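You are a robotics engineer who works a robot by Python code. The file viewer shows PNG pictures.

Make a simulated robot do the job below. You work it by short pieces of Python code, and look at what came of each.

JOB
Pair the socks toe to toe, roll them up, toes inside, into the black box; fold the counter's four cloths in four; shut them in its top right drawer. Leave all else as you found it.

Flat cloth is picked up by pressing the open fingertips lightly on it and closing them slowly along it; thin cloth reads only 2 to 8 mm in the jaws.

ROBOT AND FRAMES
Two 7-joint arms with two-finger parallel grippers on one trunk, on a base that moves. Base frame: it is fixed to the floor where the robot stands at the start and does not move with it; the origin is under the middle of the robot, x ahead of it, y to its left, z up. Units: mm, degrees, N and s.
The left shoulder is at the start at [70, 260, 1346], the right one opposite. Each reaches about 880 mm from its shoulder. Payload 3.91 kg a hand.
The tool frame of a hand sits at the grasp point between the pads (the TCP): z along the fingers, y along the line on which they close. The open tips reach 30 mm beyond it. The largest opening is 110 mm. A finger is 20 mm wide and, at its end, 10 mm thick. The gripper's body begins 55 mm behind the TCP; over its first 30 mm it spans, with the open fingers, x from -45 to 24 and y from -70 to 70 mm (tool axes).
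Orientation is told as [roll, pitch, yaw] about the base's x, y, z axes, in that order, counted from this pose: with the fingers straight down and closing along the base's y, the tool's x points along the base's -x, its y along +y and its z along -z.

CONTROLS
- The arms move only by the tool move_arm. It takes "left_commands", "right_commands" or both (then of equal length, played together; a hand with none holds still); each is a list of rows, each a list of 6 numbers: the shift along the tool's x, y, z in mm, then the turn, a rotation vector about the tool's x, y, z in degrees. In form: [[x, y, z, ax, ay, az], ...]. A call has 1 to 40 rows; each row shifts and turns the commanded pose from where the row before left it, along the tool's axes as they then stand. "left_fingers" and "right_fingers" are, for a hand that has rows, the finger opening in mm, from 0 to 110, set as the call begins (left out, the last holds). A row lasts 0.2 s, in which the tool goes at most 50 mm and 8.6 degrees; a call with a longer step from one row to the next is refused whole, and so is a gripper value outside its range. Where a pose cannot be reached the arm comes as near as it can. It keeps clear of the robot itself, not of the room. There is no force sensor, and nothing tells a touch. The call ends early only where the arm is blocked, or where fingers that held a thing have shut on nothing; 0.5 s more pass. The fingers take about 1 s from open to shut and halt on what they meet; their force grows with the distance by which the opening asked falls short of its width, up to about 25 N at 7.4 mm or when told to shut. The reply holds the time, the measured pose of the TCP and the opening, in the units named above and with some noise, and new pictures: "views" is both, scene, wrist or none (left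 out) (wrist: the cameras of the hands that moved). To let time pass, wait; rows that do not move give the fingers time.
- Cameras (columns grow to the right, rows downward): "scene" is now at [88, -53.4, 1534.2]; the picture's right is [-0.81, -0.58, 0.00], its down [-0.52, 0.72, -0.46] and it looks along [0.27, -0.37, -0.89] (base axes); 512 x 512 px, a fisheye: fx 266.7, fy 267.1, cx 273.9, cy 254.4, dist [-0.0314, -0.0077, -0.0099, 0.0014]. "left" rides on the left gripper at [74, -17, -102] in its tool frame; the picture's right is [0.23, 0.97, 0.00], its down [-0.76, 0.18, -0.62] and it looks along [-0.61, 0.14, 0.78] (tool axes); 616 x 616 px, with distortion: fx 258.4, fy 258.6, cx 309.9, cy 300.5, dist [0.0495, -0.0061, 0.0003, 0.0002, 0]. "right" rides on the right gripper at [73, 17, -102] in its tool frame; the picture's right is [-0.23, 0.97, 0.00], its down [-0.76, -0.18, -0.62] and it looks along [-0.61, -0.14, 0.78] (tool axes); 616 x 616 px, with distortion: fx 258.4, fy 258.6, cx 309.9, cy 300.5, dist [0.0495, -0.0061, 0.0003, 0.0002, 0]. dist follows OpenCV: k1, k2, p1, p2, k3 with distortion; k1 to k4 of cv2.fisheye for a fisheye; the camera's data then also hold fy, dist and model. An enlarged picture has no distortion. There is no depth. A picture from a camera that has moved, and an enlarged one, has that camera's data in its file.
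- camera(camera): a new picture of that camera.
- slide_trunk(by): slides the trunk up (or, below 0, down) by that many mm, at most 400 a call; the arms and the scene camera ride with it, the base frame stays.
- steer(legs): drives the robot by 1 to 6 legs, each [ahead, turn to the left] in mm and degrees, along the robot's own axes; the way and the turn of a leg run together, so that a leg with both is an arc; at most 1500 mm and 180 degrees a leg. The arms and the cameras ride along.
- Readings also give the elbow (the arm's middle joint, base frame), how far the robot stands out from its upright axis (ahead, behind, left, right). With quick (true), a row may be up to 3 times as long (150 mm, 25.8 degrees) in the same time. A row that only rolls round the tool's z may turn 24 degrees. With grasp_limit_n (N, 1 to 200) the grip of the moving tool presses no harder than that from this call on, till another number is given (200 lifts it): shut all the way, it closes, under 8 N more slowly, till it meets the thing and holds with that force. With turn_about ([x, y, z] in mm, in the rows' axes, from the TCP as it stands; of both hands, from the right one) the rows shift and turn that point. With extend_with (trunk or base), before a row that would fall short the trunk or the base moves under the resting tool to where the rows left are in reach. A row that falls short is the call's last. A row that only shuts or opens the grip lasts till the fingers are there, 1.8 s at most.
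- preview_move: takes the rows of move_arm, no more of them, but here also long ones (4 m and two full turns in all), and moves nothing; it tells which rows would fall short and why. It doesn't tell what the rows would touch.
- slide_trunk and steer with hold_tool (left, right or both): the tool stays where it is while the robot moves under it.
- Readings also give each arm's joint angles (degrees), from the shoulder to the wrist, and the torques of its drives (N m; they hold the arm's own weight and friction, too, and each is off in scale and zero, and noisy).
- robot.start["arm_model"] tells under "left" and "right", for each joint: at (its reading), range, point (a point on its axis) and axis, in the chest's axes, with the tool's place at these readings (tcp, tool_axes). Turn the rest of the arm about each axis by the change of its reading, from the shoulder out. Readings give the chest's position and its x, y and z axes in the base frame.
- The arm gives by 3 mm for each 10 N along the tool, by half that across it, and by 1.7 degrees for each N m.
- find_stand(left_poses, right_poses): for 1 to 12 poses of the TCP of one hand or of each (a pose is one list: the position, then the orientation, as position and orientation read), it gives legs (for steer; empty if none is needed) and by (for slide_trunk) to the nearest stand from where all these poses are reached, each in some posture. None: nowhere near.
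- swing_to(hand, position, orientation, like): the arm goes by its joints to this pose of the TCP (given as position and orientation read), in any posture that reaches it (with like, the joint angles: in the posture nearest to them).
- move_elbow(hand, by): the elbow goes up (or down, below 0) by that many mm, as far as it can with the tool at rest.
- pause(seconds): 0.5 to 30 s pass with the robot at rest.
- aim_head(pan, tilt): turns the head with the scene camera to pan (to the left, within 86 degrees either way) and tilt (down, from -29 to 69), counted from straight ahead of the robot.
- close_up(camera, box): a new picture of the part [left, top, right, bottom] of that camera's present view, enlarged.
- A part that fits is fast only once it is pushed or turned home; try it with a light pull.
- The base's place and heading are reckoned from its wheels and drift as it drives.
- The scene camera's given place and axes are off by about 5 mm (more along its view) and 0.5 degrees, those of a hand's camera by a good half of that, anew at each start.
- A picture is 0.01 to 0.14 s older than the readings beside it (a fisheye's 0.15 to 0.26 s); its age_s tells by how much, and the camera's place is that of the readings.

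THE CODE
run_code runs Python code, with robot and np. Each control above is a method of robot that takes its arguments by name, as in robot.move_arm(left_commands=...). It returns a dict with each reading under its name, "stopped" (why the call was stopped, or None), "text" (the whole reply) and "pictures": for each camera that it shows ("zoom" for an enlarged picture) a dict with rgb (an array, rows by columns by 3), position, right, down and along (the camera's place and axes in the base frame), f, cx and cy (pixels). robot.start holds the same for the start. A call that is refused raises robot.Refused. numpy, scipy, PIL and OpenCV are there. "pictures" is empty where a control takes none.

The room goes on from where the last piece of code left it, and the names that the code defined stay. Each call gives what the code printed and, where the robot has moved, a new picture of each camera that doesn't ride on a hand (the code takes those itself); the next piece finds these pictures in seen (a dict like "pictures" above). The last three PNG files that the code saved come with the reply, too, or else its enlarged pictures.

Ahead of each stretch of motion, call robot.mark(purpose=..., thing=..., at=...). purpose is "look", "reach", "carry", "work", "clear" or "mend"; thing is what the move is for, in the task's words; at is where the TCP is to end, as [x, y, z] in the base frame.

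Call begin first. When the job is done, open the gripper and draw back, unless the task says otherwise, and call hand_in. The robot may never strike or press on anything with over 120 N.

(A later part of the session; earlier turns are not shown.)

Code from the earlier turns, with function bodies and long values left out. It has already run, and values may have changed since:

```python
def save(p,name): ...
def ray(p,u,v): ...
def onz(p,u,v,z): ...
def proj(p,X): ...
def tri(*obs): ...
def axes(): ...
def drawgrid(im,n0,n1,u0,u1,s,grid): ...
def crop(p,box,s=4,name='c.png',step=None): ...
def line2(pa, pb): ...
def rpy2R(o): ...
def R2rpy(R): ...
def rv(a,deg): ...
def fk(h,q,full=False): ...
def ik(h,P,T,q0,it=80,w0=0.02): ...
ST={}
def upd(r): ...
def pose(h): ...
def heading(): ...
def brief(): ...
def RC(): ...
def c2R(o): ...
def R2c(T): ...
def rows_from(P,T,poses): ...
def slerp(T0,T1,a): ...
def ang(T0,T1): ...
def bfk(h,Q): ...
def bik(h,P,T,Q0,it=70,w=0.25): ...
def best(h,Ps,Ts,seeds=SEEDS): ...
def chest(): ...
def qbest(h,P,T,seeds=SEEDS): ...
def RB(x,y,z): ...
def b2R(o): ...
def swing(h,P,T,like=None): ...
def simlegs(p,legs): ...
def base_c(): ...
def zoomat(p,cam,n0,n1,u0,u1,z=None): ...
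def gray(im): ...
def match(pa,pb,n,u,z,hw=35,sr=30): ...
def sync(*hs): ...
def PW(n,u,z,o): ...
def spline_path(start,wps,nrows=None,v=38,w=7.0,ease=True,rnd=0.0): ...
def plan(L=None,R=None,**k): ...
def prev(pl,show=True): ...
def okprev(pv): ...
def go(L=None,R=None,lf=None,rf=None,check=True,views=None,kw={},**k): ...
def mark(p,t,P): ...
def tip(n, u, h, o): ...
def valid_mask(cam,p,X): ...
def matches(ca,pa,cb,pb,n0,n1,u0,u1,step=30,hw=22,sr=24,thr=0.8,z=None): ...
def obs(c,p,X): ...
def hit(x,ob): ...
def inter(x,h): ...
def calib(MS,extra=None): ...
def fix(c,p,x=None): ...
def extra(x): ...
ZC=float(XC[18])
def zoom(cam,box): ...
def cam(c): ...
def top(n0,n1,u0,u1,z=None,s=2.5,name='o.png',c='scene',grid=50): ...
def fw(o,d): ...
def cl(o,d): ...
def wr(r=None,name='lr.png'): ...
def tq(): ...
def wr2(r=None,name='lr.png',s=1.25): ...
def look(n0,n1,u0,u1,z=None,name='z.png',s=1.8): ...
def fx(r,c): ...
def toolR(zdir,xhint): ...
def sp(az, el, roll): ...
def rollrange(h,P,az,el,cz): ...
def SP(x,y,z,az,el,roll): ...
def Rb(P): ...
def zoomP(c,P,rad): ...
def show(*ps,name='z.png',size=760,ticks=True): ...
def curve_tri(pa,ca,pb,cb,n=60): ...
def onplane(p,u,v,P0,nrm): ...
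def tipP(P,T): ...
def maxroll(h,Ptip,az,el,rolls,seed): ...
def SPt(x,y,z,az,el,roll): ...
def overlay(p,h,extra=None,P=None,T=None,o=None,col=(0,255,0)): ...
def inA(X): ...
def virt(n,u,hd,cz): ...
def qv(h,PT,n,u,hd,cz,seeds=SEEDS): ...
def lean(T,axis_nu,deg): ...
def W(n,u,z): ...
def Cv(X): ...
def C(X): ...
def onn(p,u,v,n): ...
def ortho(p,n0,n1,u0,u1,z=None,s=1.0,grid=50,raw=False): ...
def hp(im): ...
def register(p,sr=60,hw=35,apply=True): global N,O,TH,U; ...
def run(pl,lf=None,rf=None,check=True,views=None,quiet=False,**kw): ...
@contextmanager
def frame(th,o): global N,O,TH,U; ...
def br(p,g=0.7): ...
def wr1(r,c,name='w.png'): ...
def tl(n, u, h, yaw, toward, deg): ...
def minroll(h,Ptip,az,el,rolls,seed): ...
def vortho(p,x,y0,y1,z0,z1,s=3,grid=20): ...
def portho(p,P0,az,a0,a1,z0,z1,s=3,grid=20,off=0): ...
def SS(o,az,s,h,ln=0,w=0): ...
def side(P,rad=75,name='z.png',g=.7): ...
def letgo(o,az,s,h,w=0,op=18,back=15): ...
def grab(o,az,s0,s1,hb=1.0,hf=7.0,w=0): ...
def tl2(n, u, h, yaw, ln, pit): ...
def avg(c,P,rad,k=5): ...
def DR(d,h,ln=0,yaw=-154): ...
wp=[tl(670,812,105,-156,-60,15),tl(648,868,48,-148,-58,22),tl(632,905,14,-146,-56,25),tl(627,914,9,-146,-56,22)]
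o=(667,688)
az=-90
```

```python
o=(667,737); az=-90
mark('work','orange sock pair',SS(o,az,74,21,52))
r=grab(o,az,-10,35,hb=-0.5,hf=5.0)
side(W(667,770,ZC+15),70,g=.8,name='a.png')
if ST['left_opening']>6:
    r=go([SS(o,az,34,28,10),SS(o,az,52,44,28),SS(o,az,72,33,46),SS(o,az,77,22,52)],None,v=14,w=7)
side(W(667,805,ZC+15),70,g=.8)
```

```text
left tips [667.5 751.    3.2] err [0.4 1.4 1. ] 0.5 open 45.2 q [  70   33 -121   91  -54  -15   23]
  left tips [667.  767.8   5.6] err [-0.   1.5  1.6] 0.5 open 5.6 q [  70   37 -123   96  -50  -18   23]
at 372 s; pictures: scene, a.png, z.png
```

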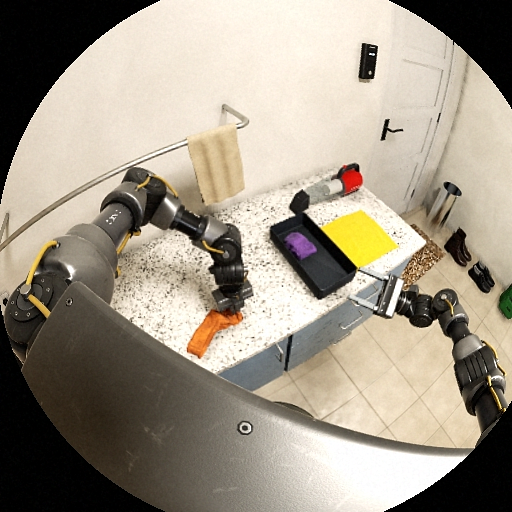

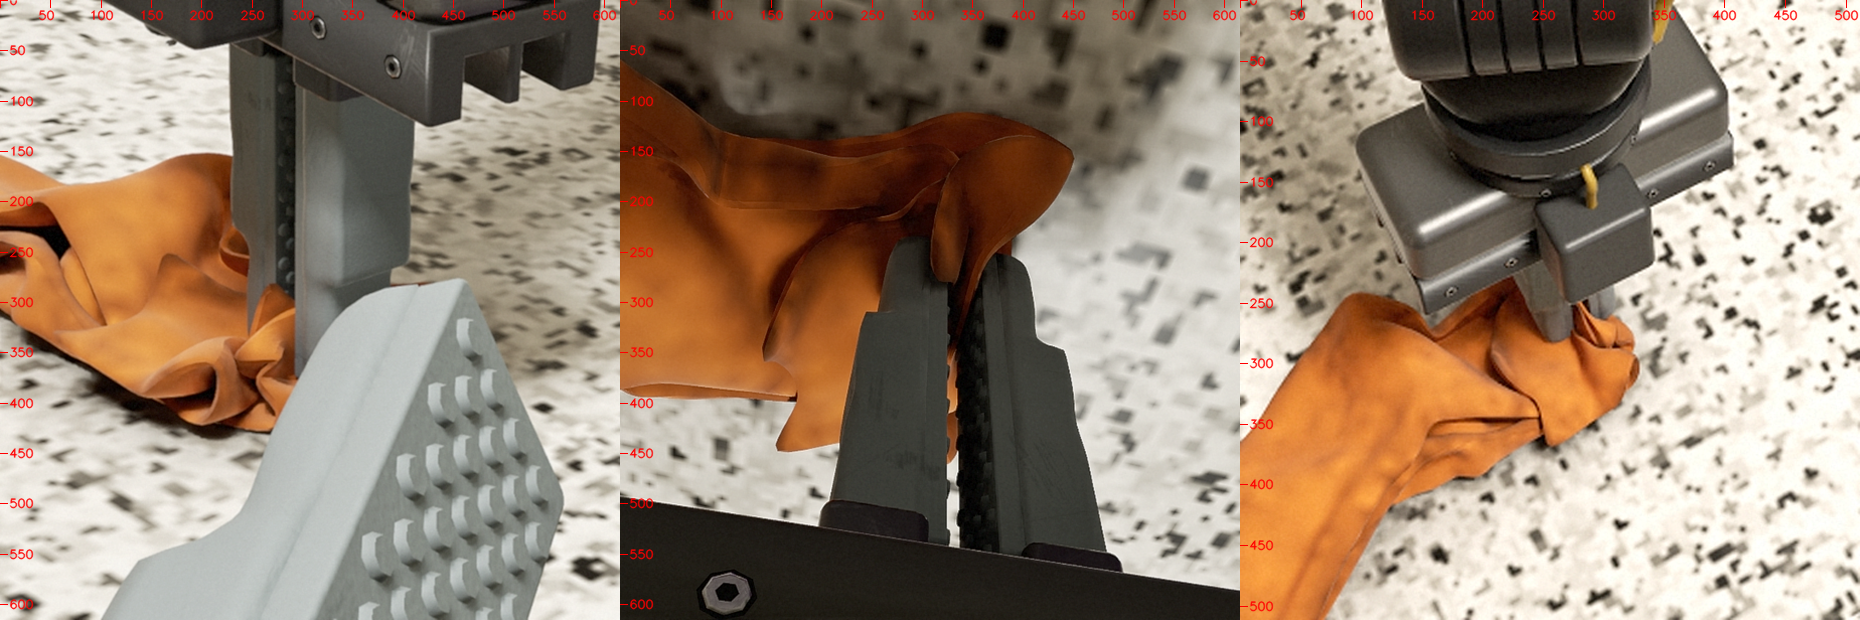

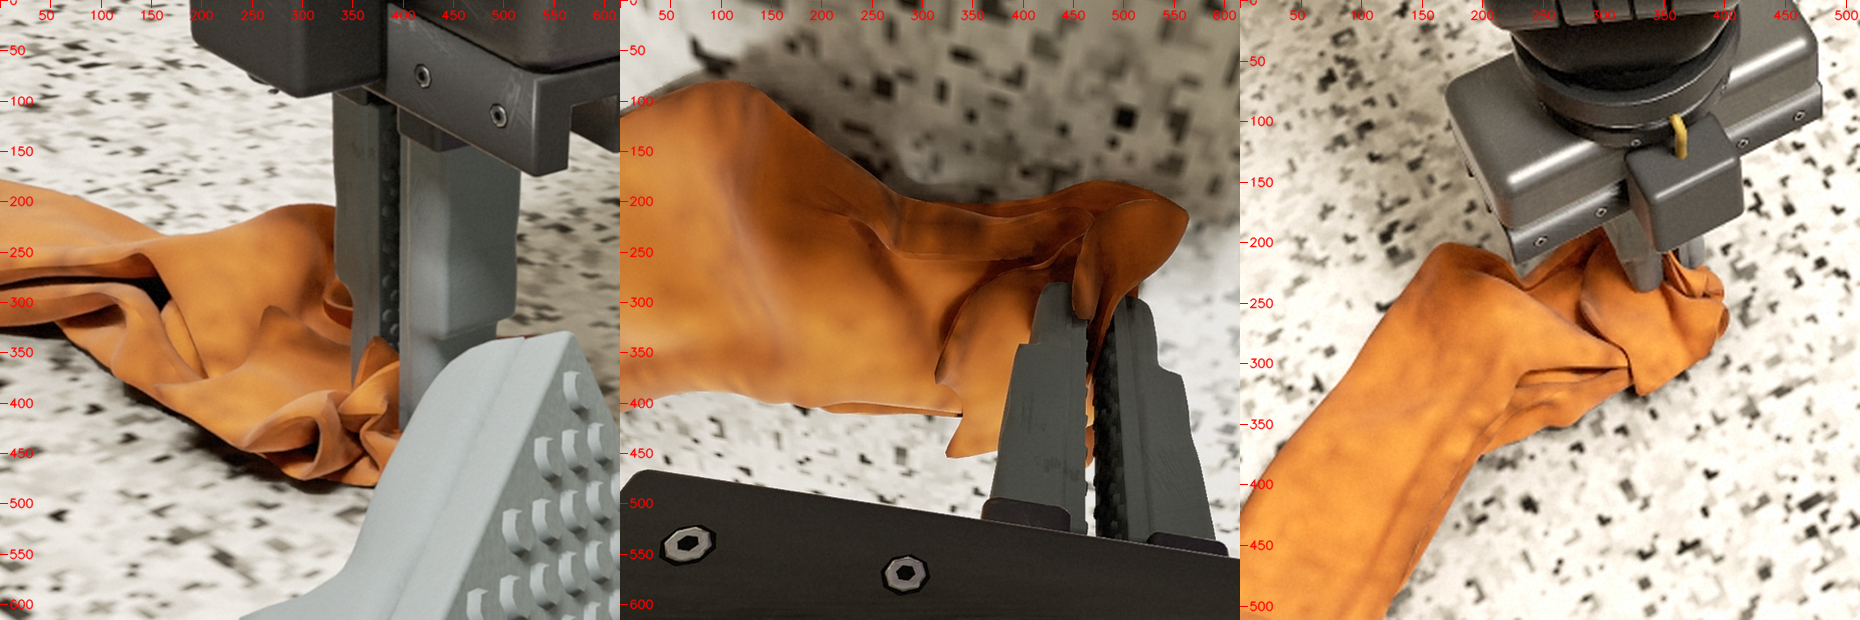

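```python
r=go([SS(o,az,26,24,5),SS(o,az,28,44,15),SS(o,az,52,48,32),SS(o,az,71,34,47),SS(o,az,75,22,52)],None,v=14,w=7)
side(W(667,805,ZC+15),70,g=.8)
```

```text
left tips [667.7 814.1  23.5] err [0.8 2.  1.6] 0.4 open 4.4 q [  36   62 -122  101   42  -10  -35]
at 375 s; pictures: scene, z.png
```

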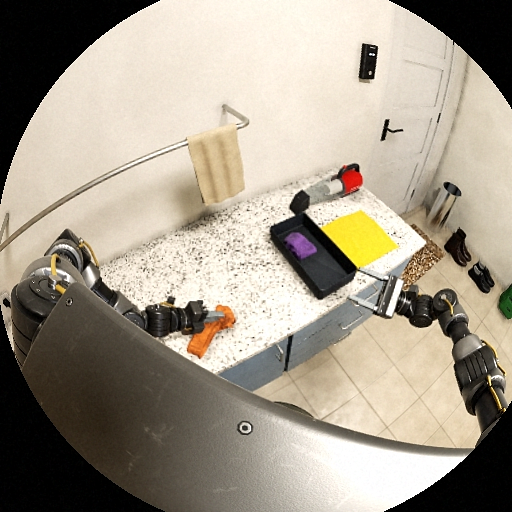

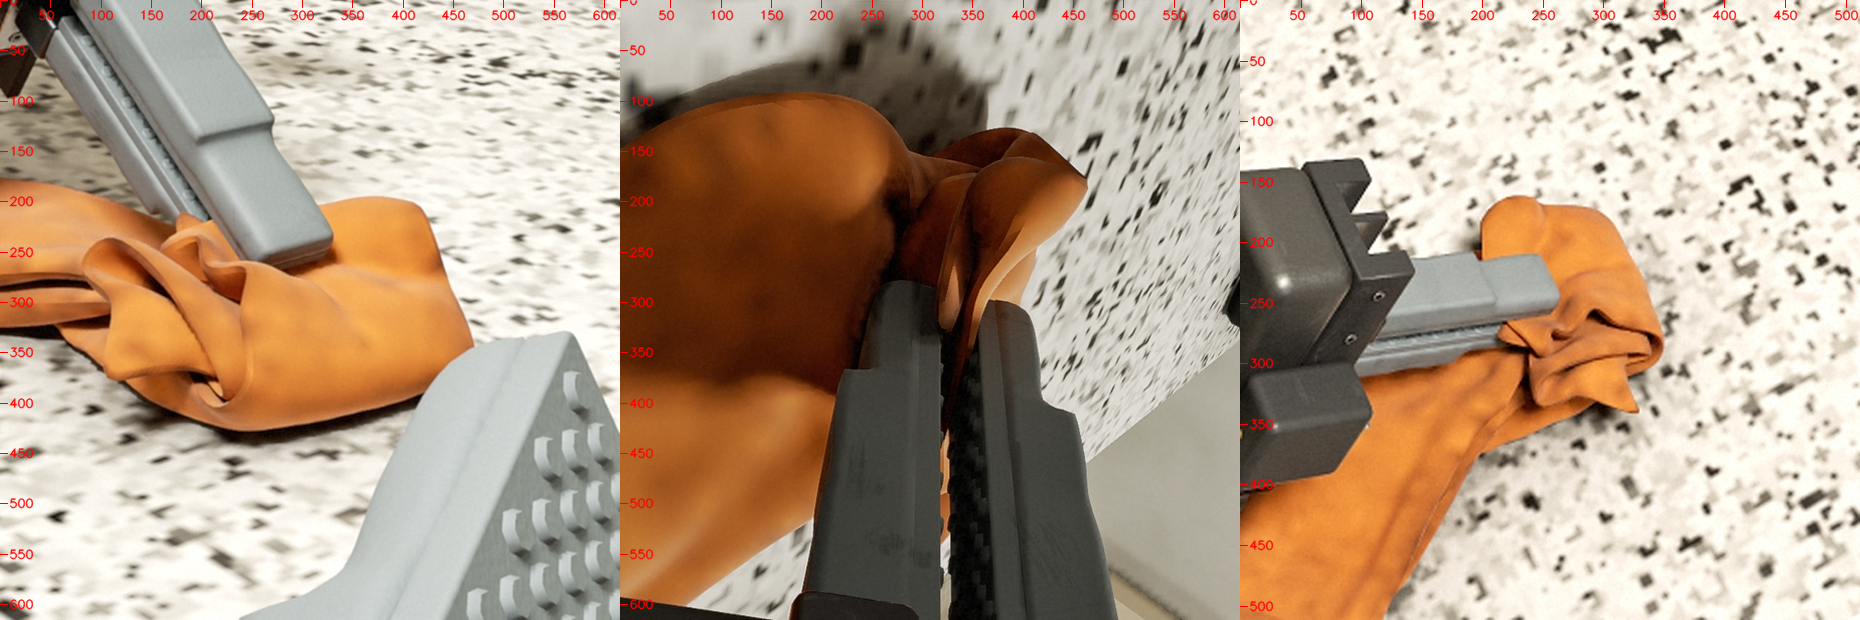

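```python
r=go(SS(o,az,77,26,52),None,lf=16,nrows=2)
r=go([SS(o,az,95,39,50),SS(o,az,92,66,30),SS(o,-80,62,68,0)],None,v=20,w=8)
z=top(560,760,720,980,z=ZC+12,s=3.3)
side(W(665,810,ZC+15),70,g=.8)
```

```text
left tips [667.4 815.5  27.2] err [0.6 1.4 1.4] 0.5 open 15.6 q [  37   62 -122  102   41  -10  -35]
  left tips [657.1 799.   69.5] err [0.8 0.8 1.5] 0.3 open 15.6 q [  74   46 -118  113  -57  -25   38]
at 378 s; pictures: scene, o.png, z.png
```

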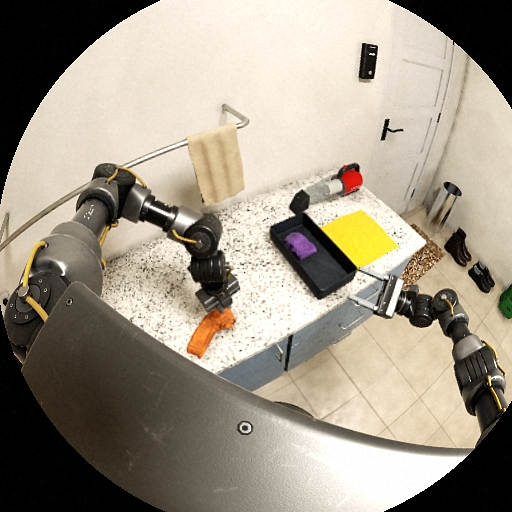

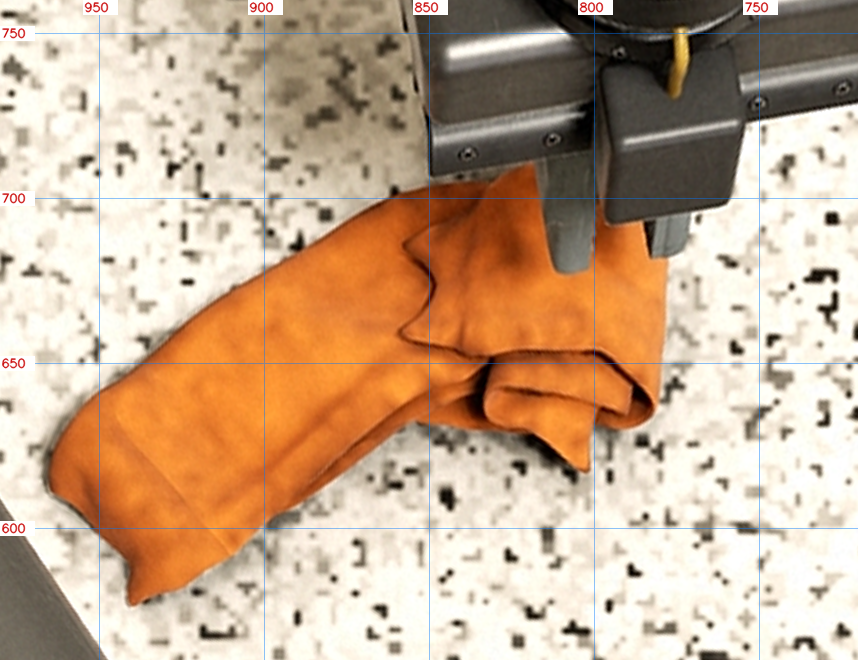

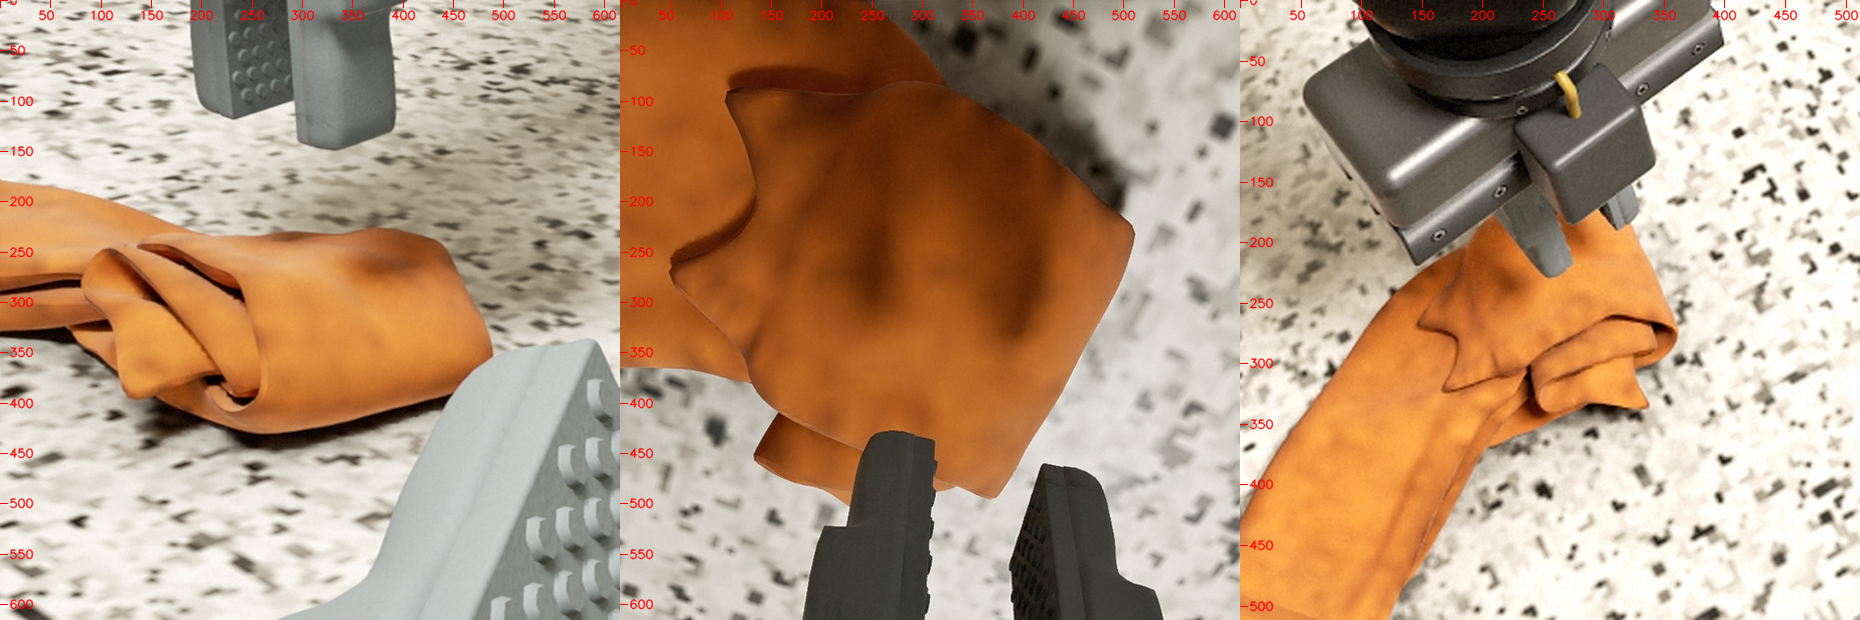

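```python
oc=(598,951); az=-58
mark('mend','orange sock pair',SS(oc,az,-30,2))
r=go([SS(oc,-62,-75,55,0),SS(oc,az,-30,30,0),SS(oc,az,-30,0.5,0)],None,lf=42,v=24)
side(W(612,928,ZC+8),70,g=.8,name='a.png')
r=go([SS(oc,az,-34,0.5,0),SS(oc,az,-38,1.5,0)],None,lf=0,nrows=5,ease=False,kw=dict(grasp_limit_n=20))
side(W(612,928,ZC+8),70,g=.8)
```

```text
left tips [614.6 927.8   4.1] err [0.6 2.  3.6] 0.6 open 41.6 q [  55   56 -120  118  -40  -42   45]
  left tips [618.7 921.8   4.6] err [0.5 2.9 3.1] 0.5 open 7.2 q [  56   56 -120  117  -40  -41   45]
at 382 s; pictures: scene, a.png, z.png
```

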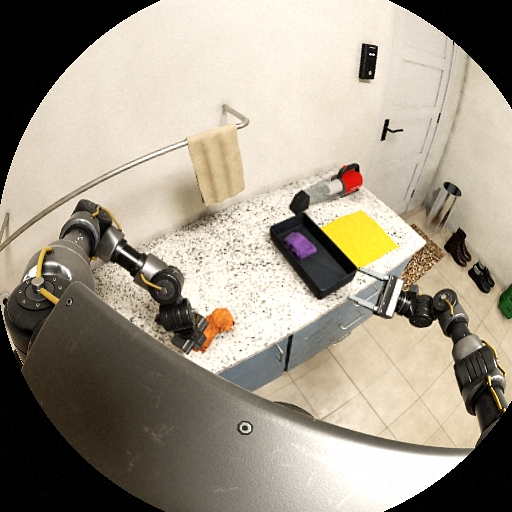

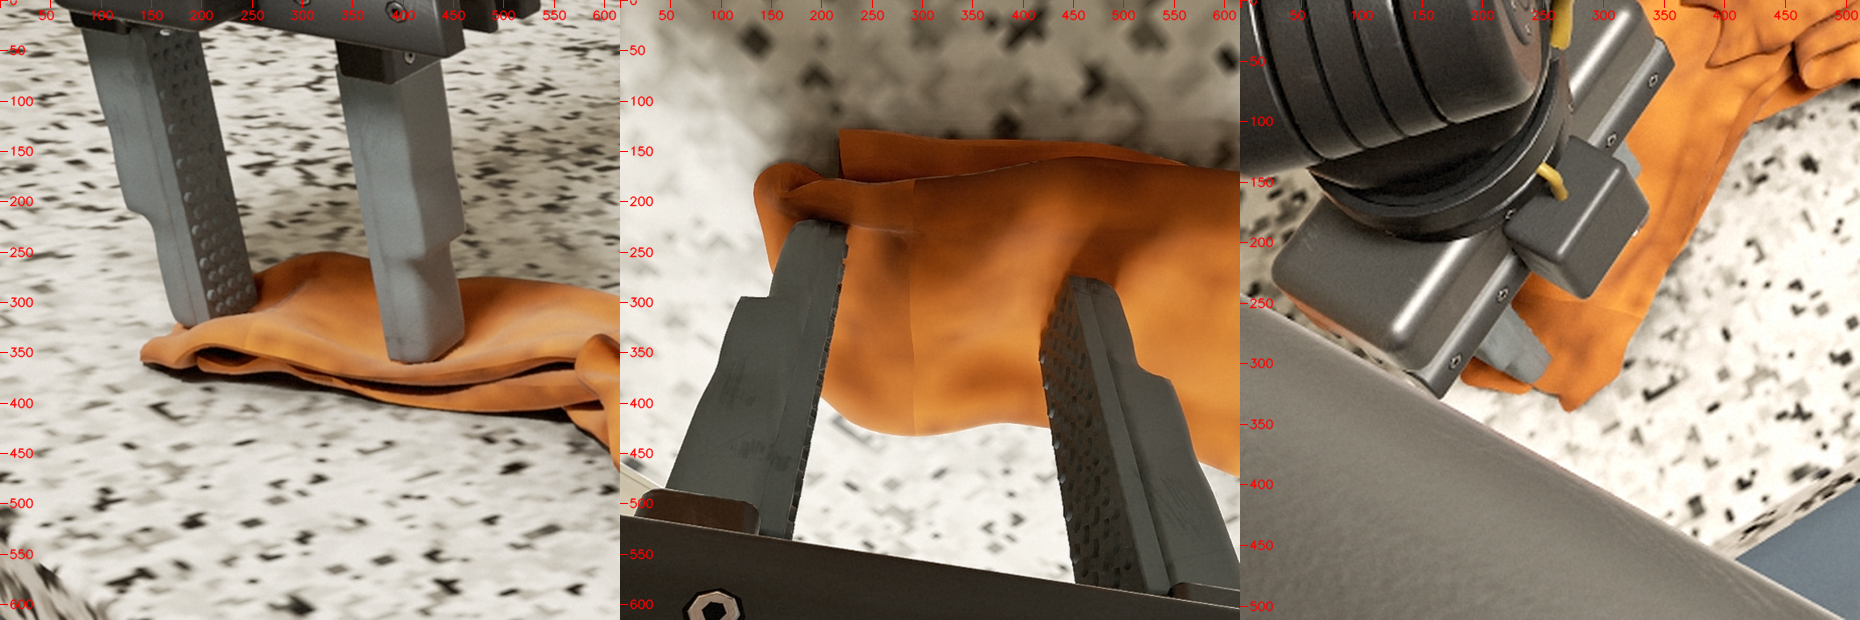

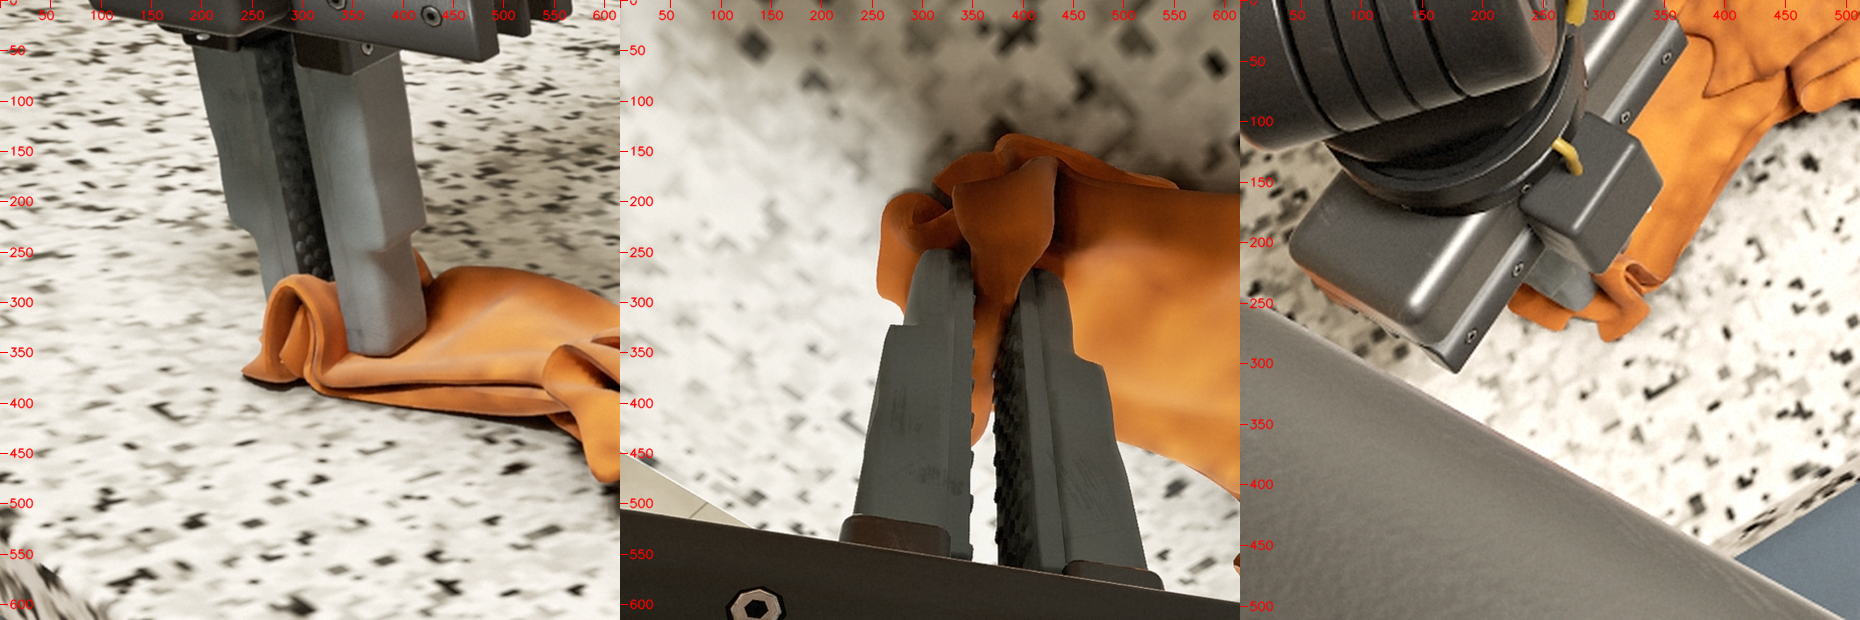

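```python
wp=[tl(650,875,80,-152,-60,5),tl(700,800,180,-165,-65,8),tl(735,745,252,-180,-70,10)]
r=go(wp,None,v=30)
P,T=pose('left'); side(P+30*T[:,2]-[0,0,150],140,g=.8)
```

```text
left tips [734.8 745.8 253.2] err [-0.3  0.7  1.2] 0.3 open 6.8 q [  97   57 -109  122  -71  -11   29]
at 388 s; pictures: scene, z.png
```

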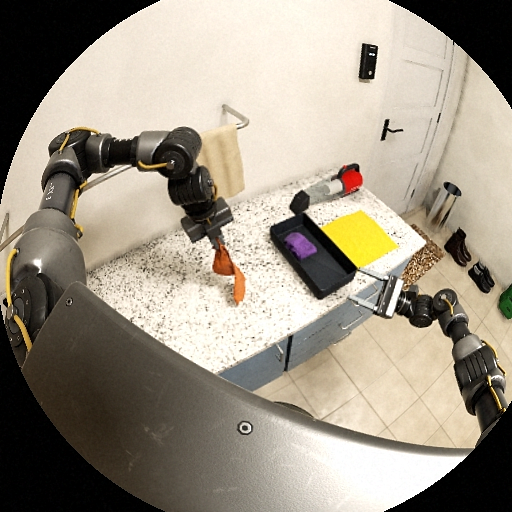

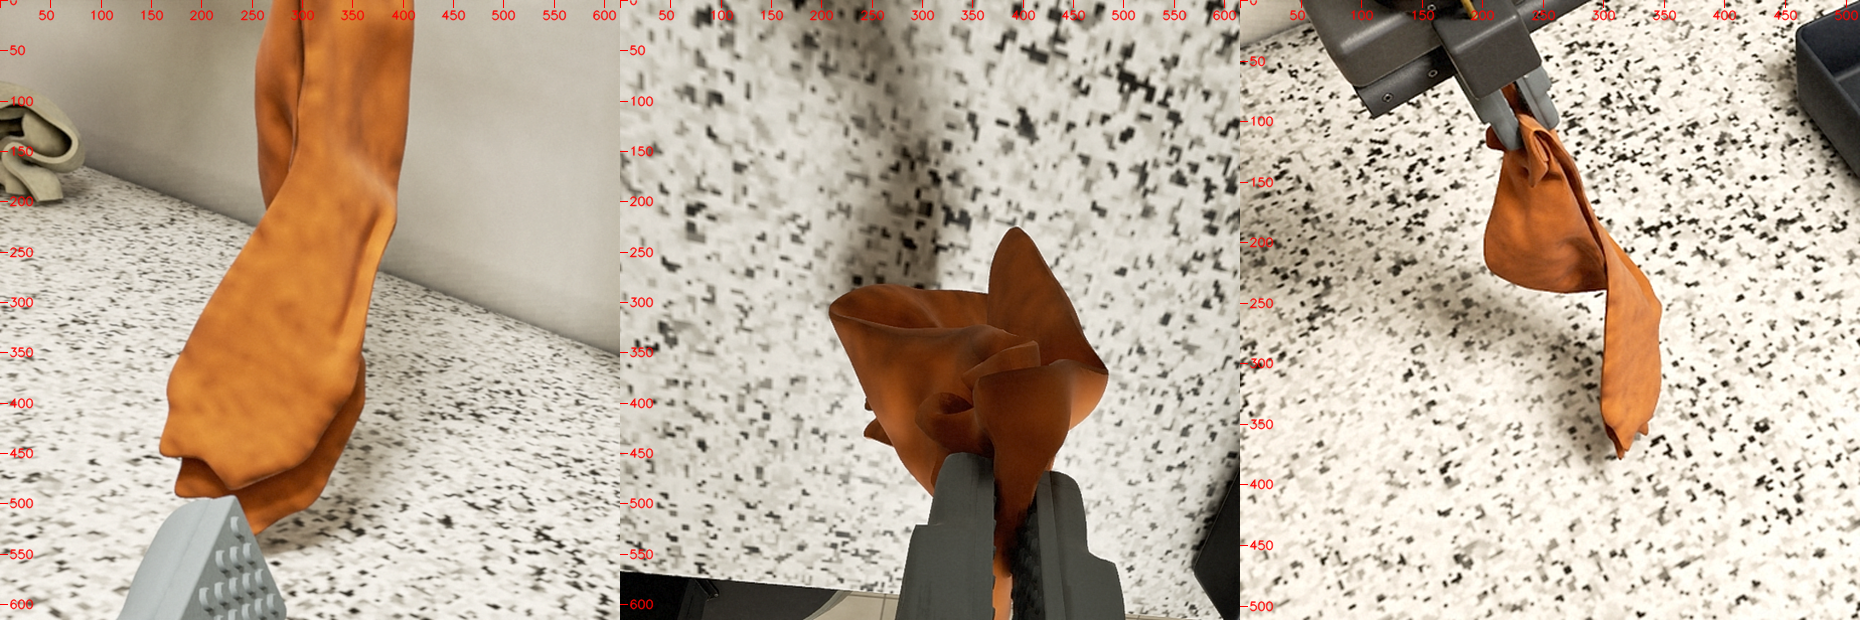

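```python
r=go([tl(737,748,250,-160,-70,10),tl(738,768,222,-155,-70,10),tl(730,815,165,-160,-70,12)],None,v=20,w=6)
side(W(725,770,ZC+50),120,g=.8)
```

```text
left tips [730.2 816.6 166.7] err [0.2 1.6 1.7] 0.2 open 6.8 q [  83   67 -112  125  -57  -26   37]
at 392 s; pictures: scene, z.png
```

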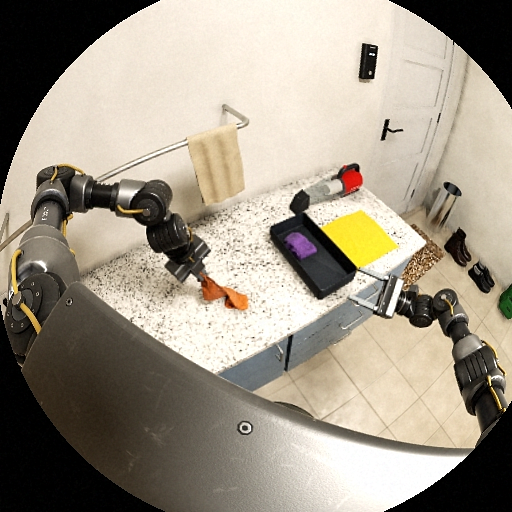

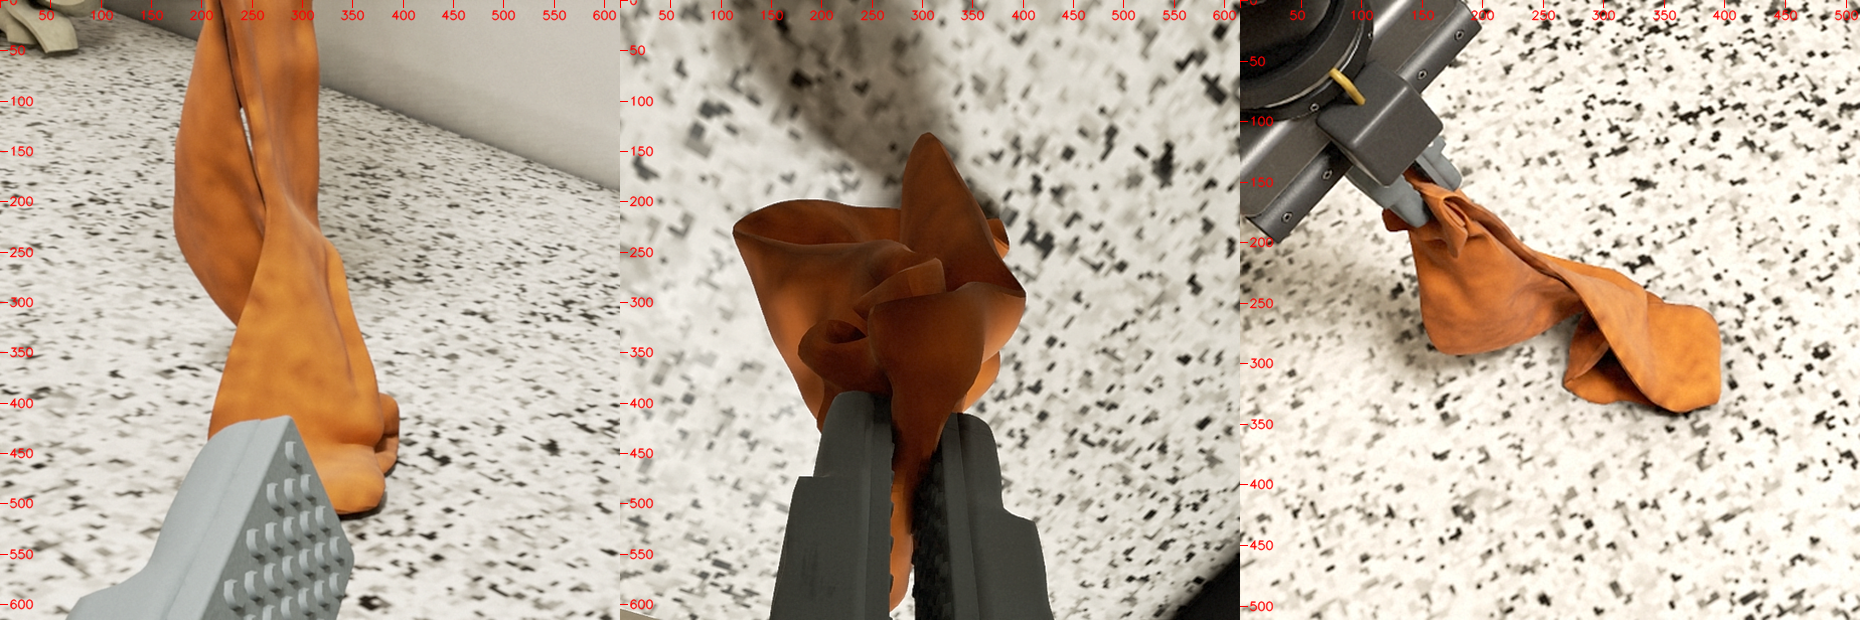

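```python
r=go([tl(700,860,135,-160,-60,14),tl(672,915,95,-160,-65,16),tl(662,975,60,-165,-75,18)],None,v=20,w=6)
side(W(690,860,ZC+30),140,g=.8)
z=top(560,820,700,1080,z=ZC+5,s=2.4)
```

```text
left tips [662.6 976.8  61.5] err [0.6 1.7 1.5] 0.2 open 6.8 q [  45   82 -122  126    5  -37  -17]
at 395 s; pictures: scene, z.png, o.png
```

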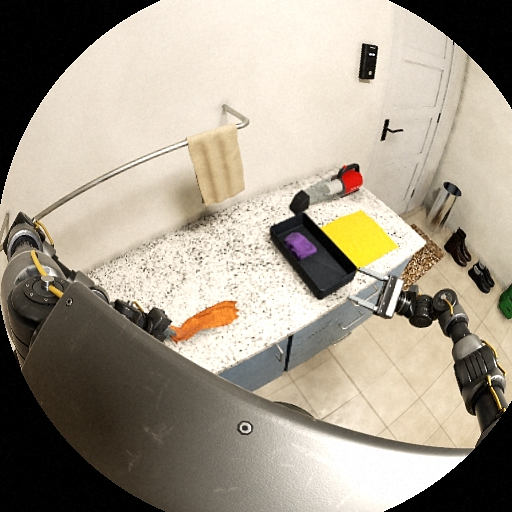

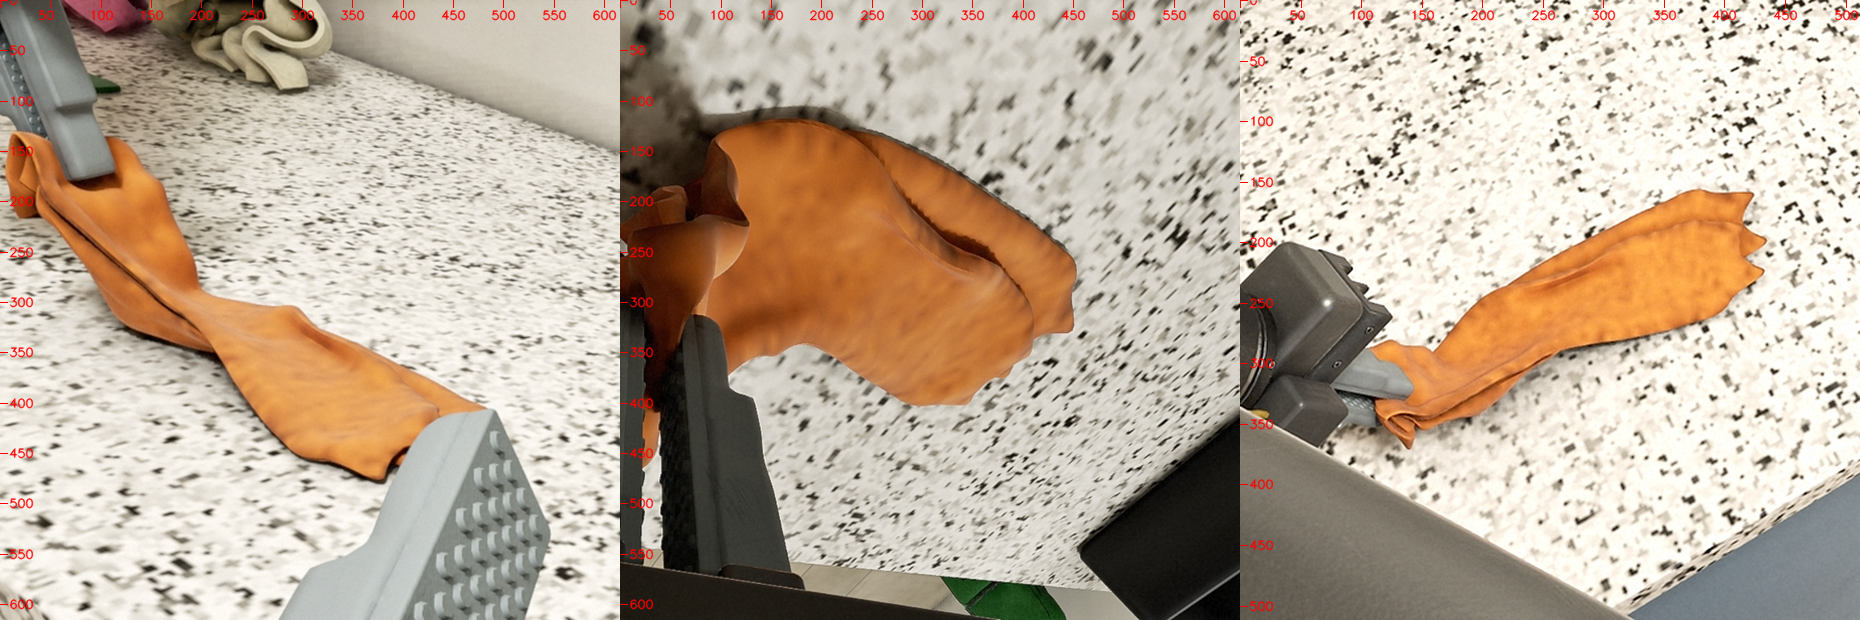

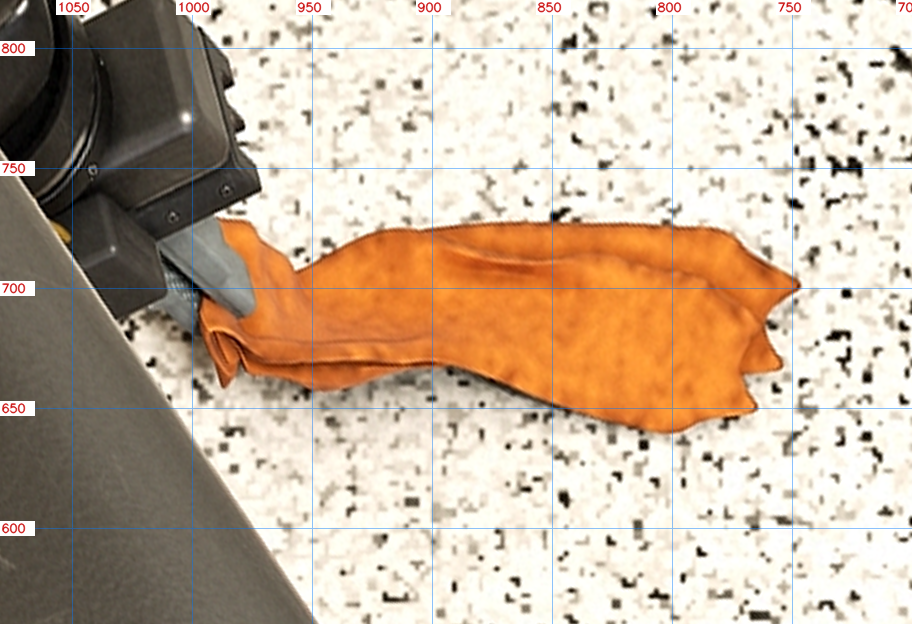

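```python
r=go([tl(654,1000,25,-160,-70,22),tl(650,1010,9,-160,-70,22)],None,v=20,w=6)
r=go([tl(646,1021,8,-160,-70,18)],None,lf=32,nrows=3)
o=(678,765); az=-100
r=go([tl(648,1018,45,-162,-70,10),tl(675,900,62,-178,-85,0),SS(o,az,14,42,-4)],None,lf=46,v=36)
z=top(560,820,700,1080,z=ZC+5,s=2.4)
side(W(680,785,ZC+5),70,g=.8)
```

```text
left tips [ 650.5 1011.9   11.6] err [0.6 1.7 2.7] 0.5 open 6.8 q [  29   75 -123  117   30  -33  -25]
  left tips [ 646.9 1022.7   10.3] err [0.8 1.5 2.3] 0.4 open 32.0 q [  30   76 -123  118   24  -36  -22]
  left tips [680.1 780.4  43.5] err [-0.2  1.6  1.5] 0.3 open 45.6 q [  69   43 -112  101  -61  -21   12]
at 400 s; pictures: scene, o.png, z.png
```

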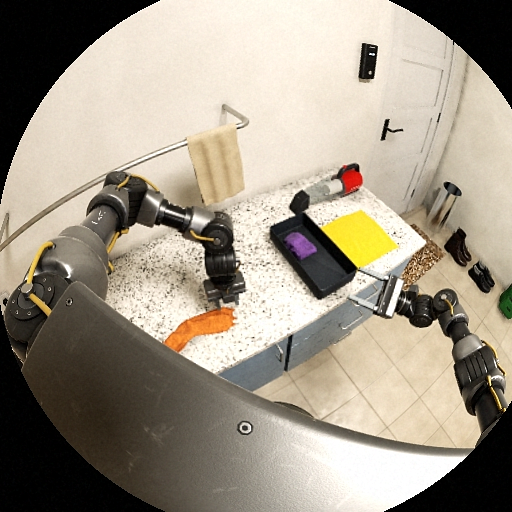

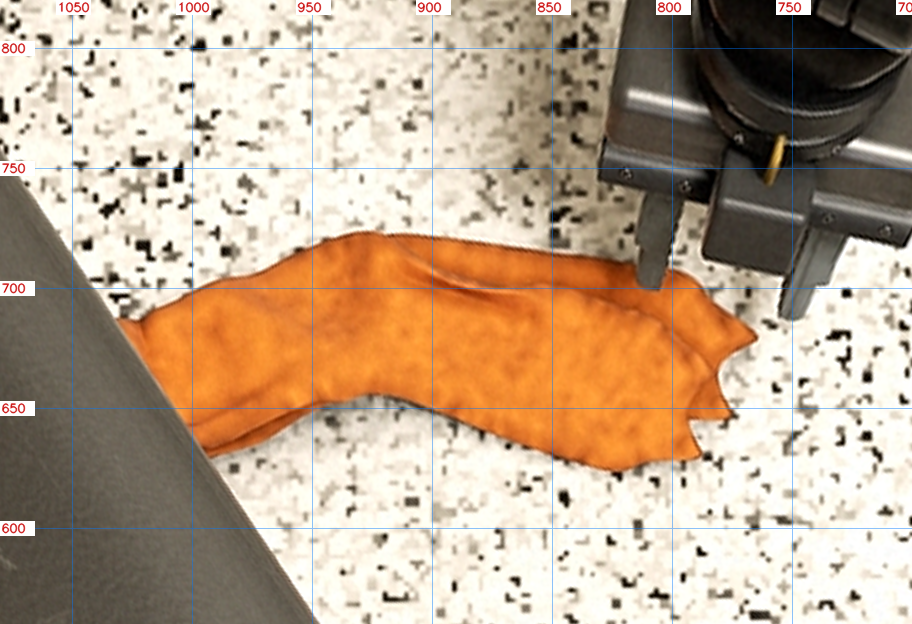

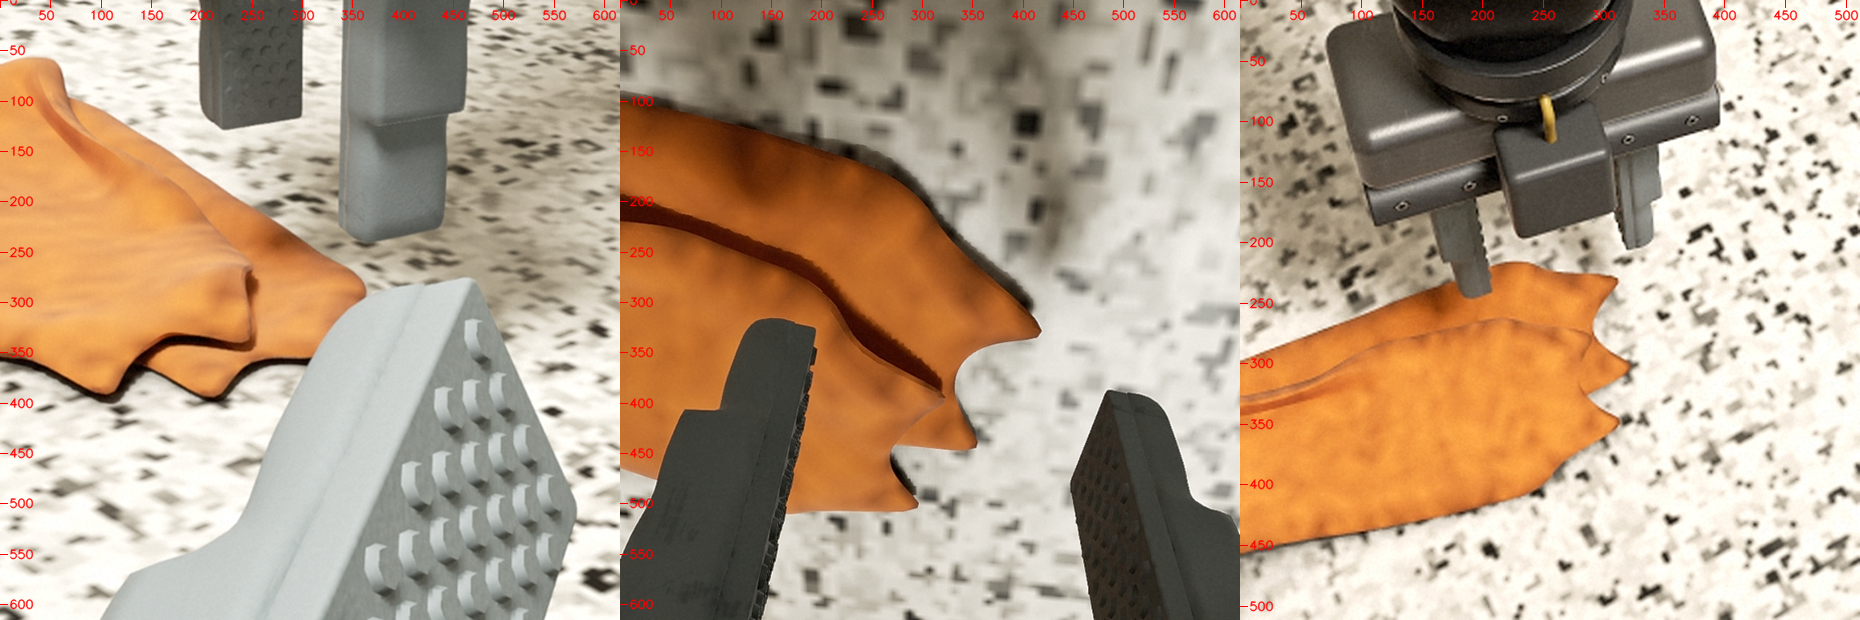

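```python
o=(656,780); az=-102
mark('work','orange sock pair',SS(o,az,66,17,52))
r=go([SS(o,az,11,18,-4.5),SS(o,az,11,0.3,-4.5)],None,lf=54,v=14)
r=go([SS(o,az,24,0.2,-6),SS(o,az,32,0.5,-7)],None,lf=0,nrows=4,ease=False,kw=dict(grasp_limit_n=20))
side(W(662,812,ZC+10),60,g=.8)
```

```text
left tips [657.9 793.    2.5] err [-0.3  2.3  2.2] 0.1 open 53.6 q [  63   40 -113   98  -57  -25   10]
  left tips [662.7 814.    2.6] err [-0.   2.5  2.1] 0.4 open 15.2 q [  63   41 -114   99  -59  -25   11]
at 403 s; pictures: scene, z.png
```

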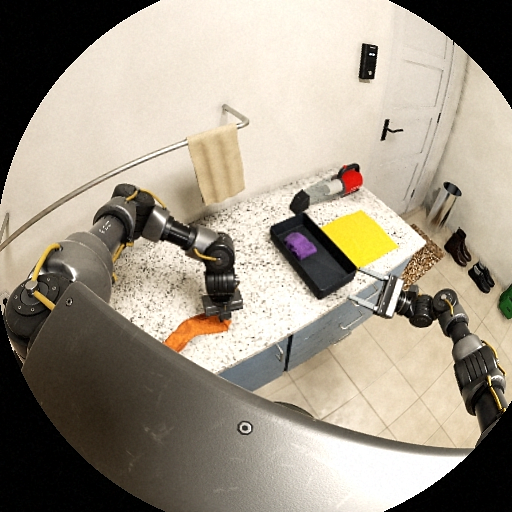

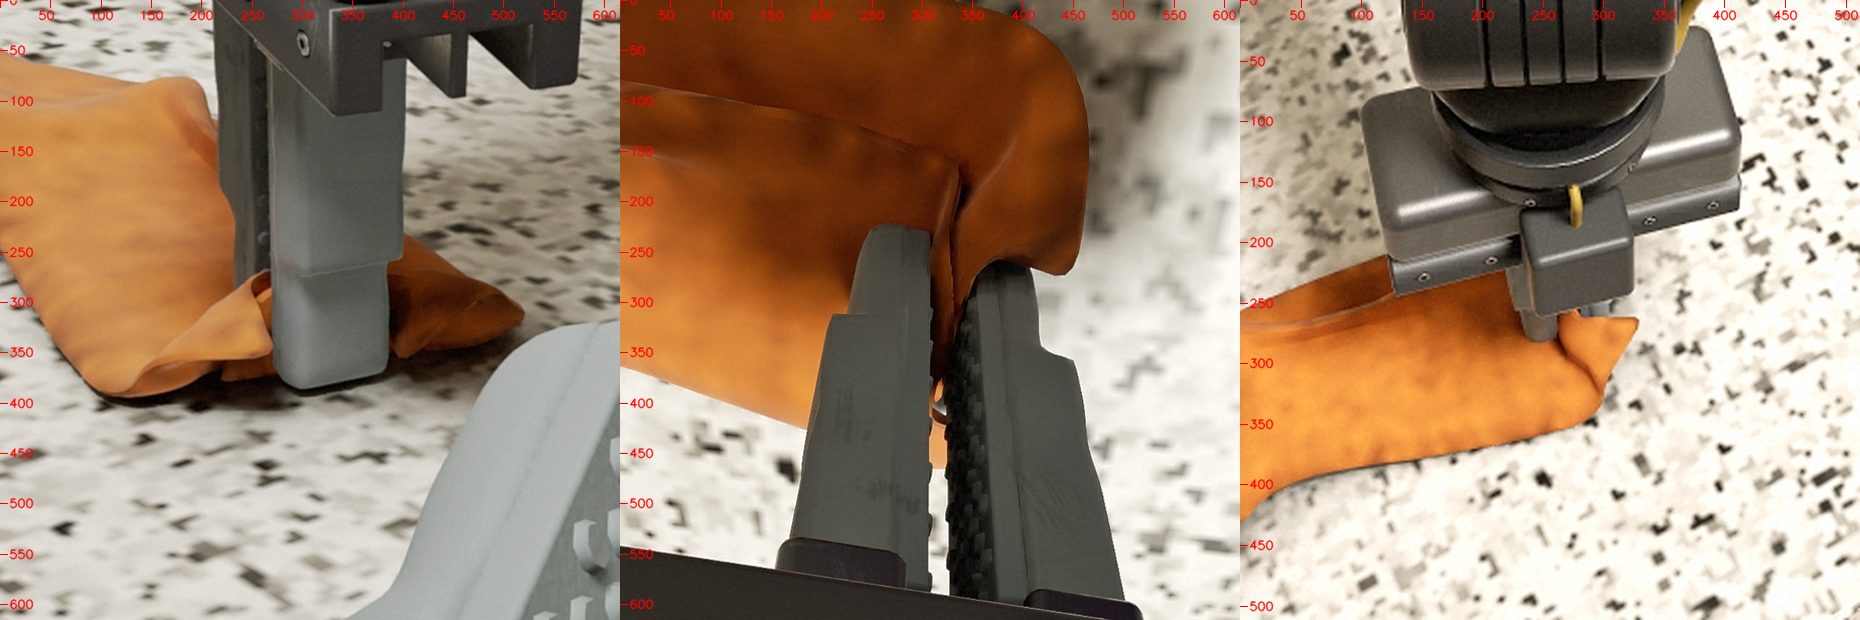

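```python
r=go([SS(o,az,33,20,6),SS(o,az,46,35,26),SS(o,az,64,27,46),SS(o,az,68,16,52)],None,lf=0,v=14,w=7)
side(W(669,842,ZC+12),65,g=.8)
```

```text
left tips [671.1 848.7  17.6] err [1.1 2.  1.8] 0.6 open 5.2 q [  31   67 -112   96   30    6  -40]
at 408 s; pictures: scene, z.png
```

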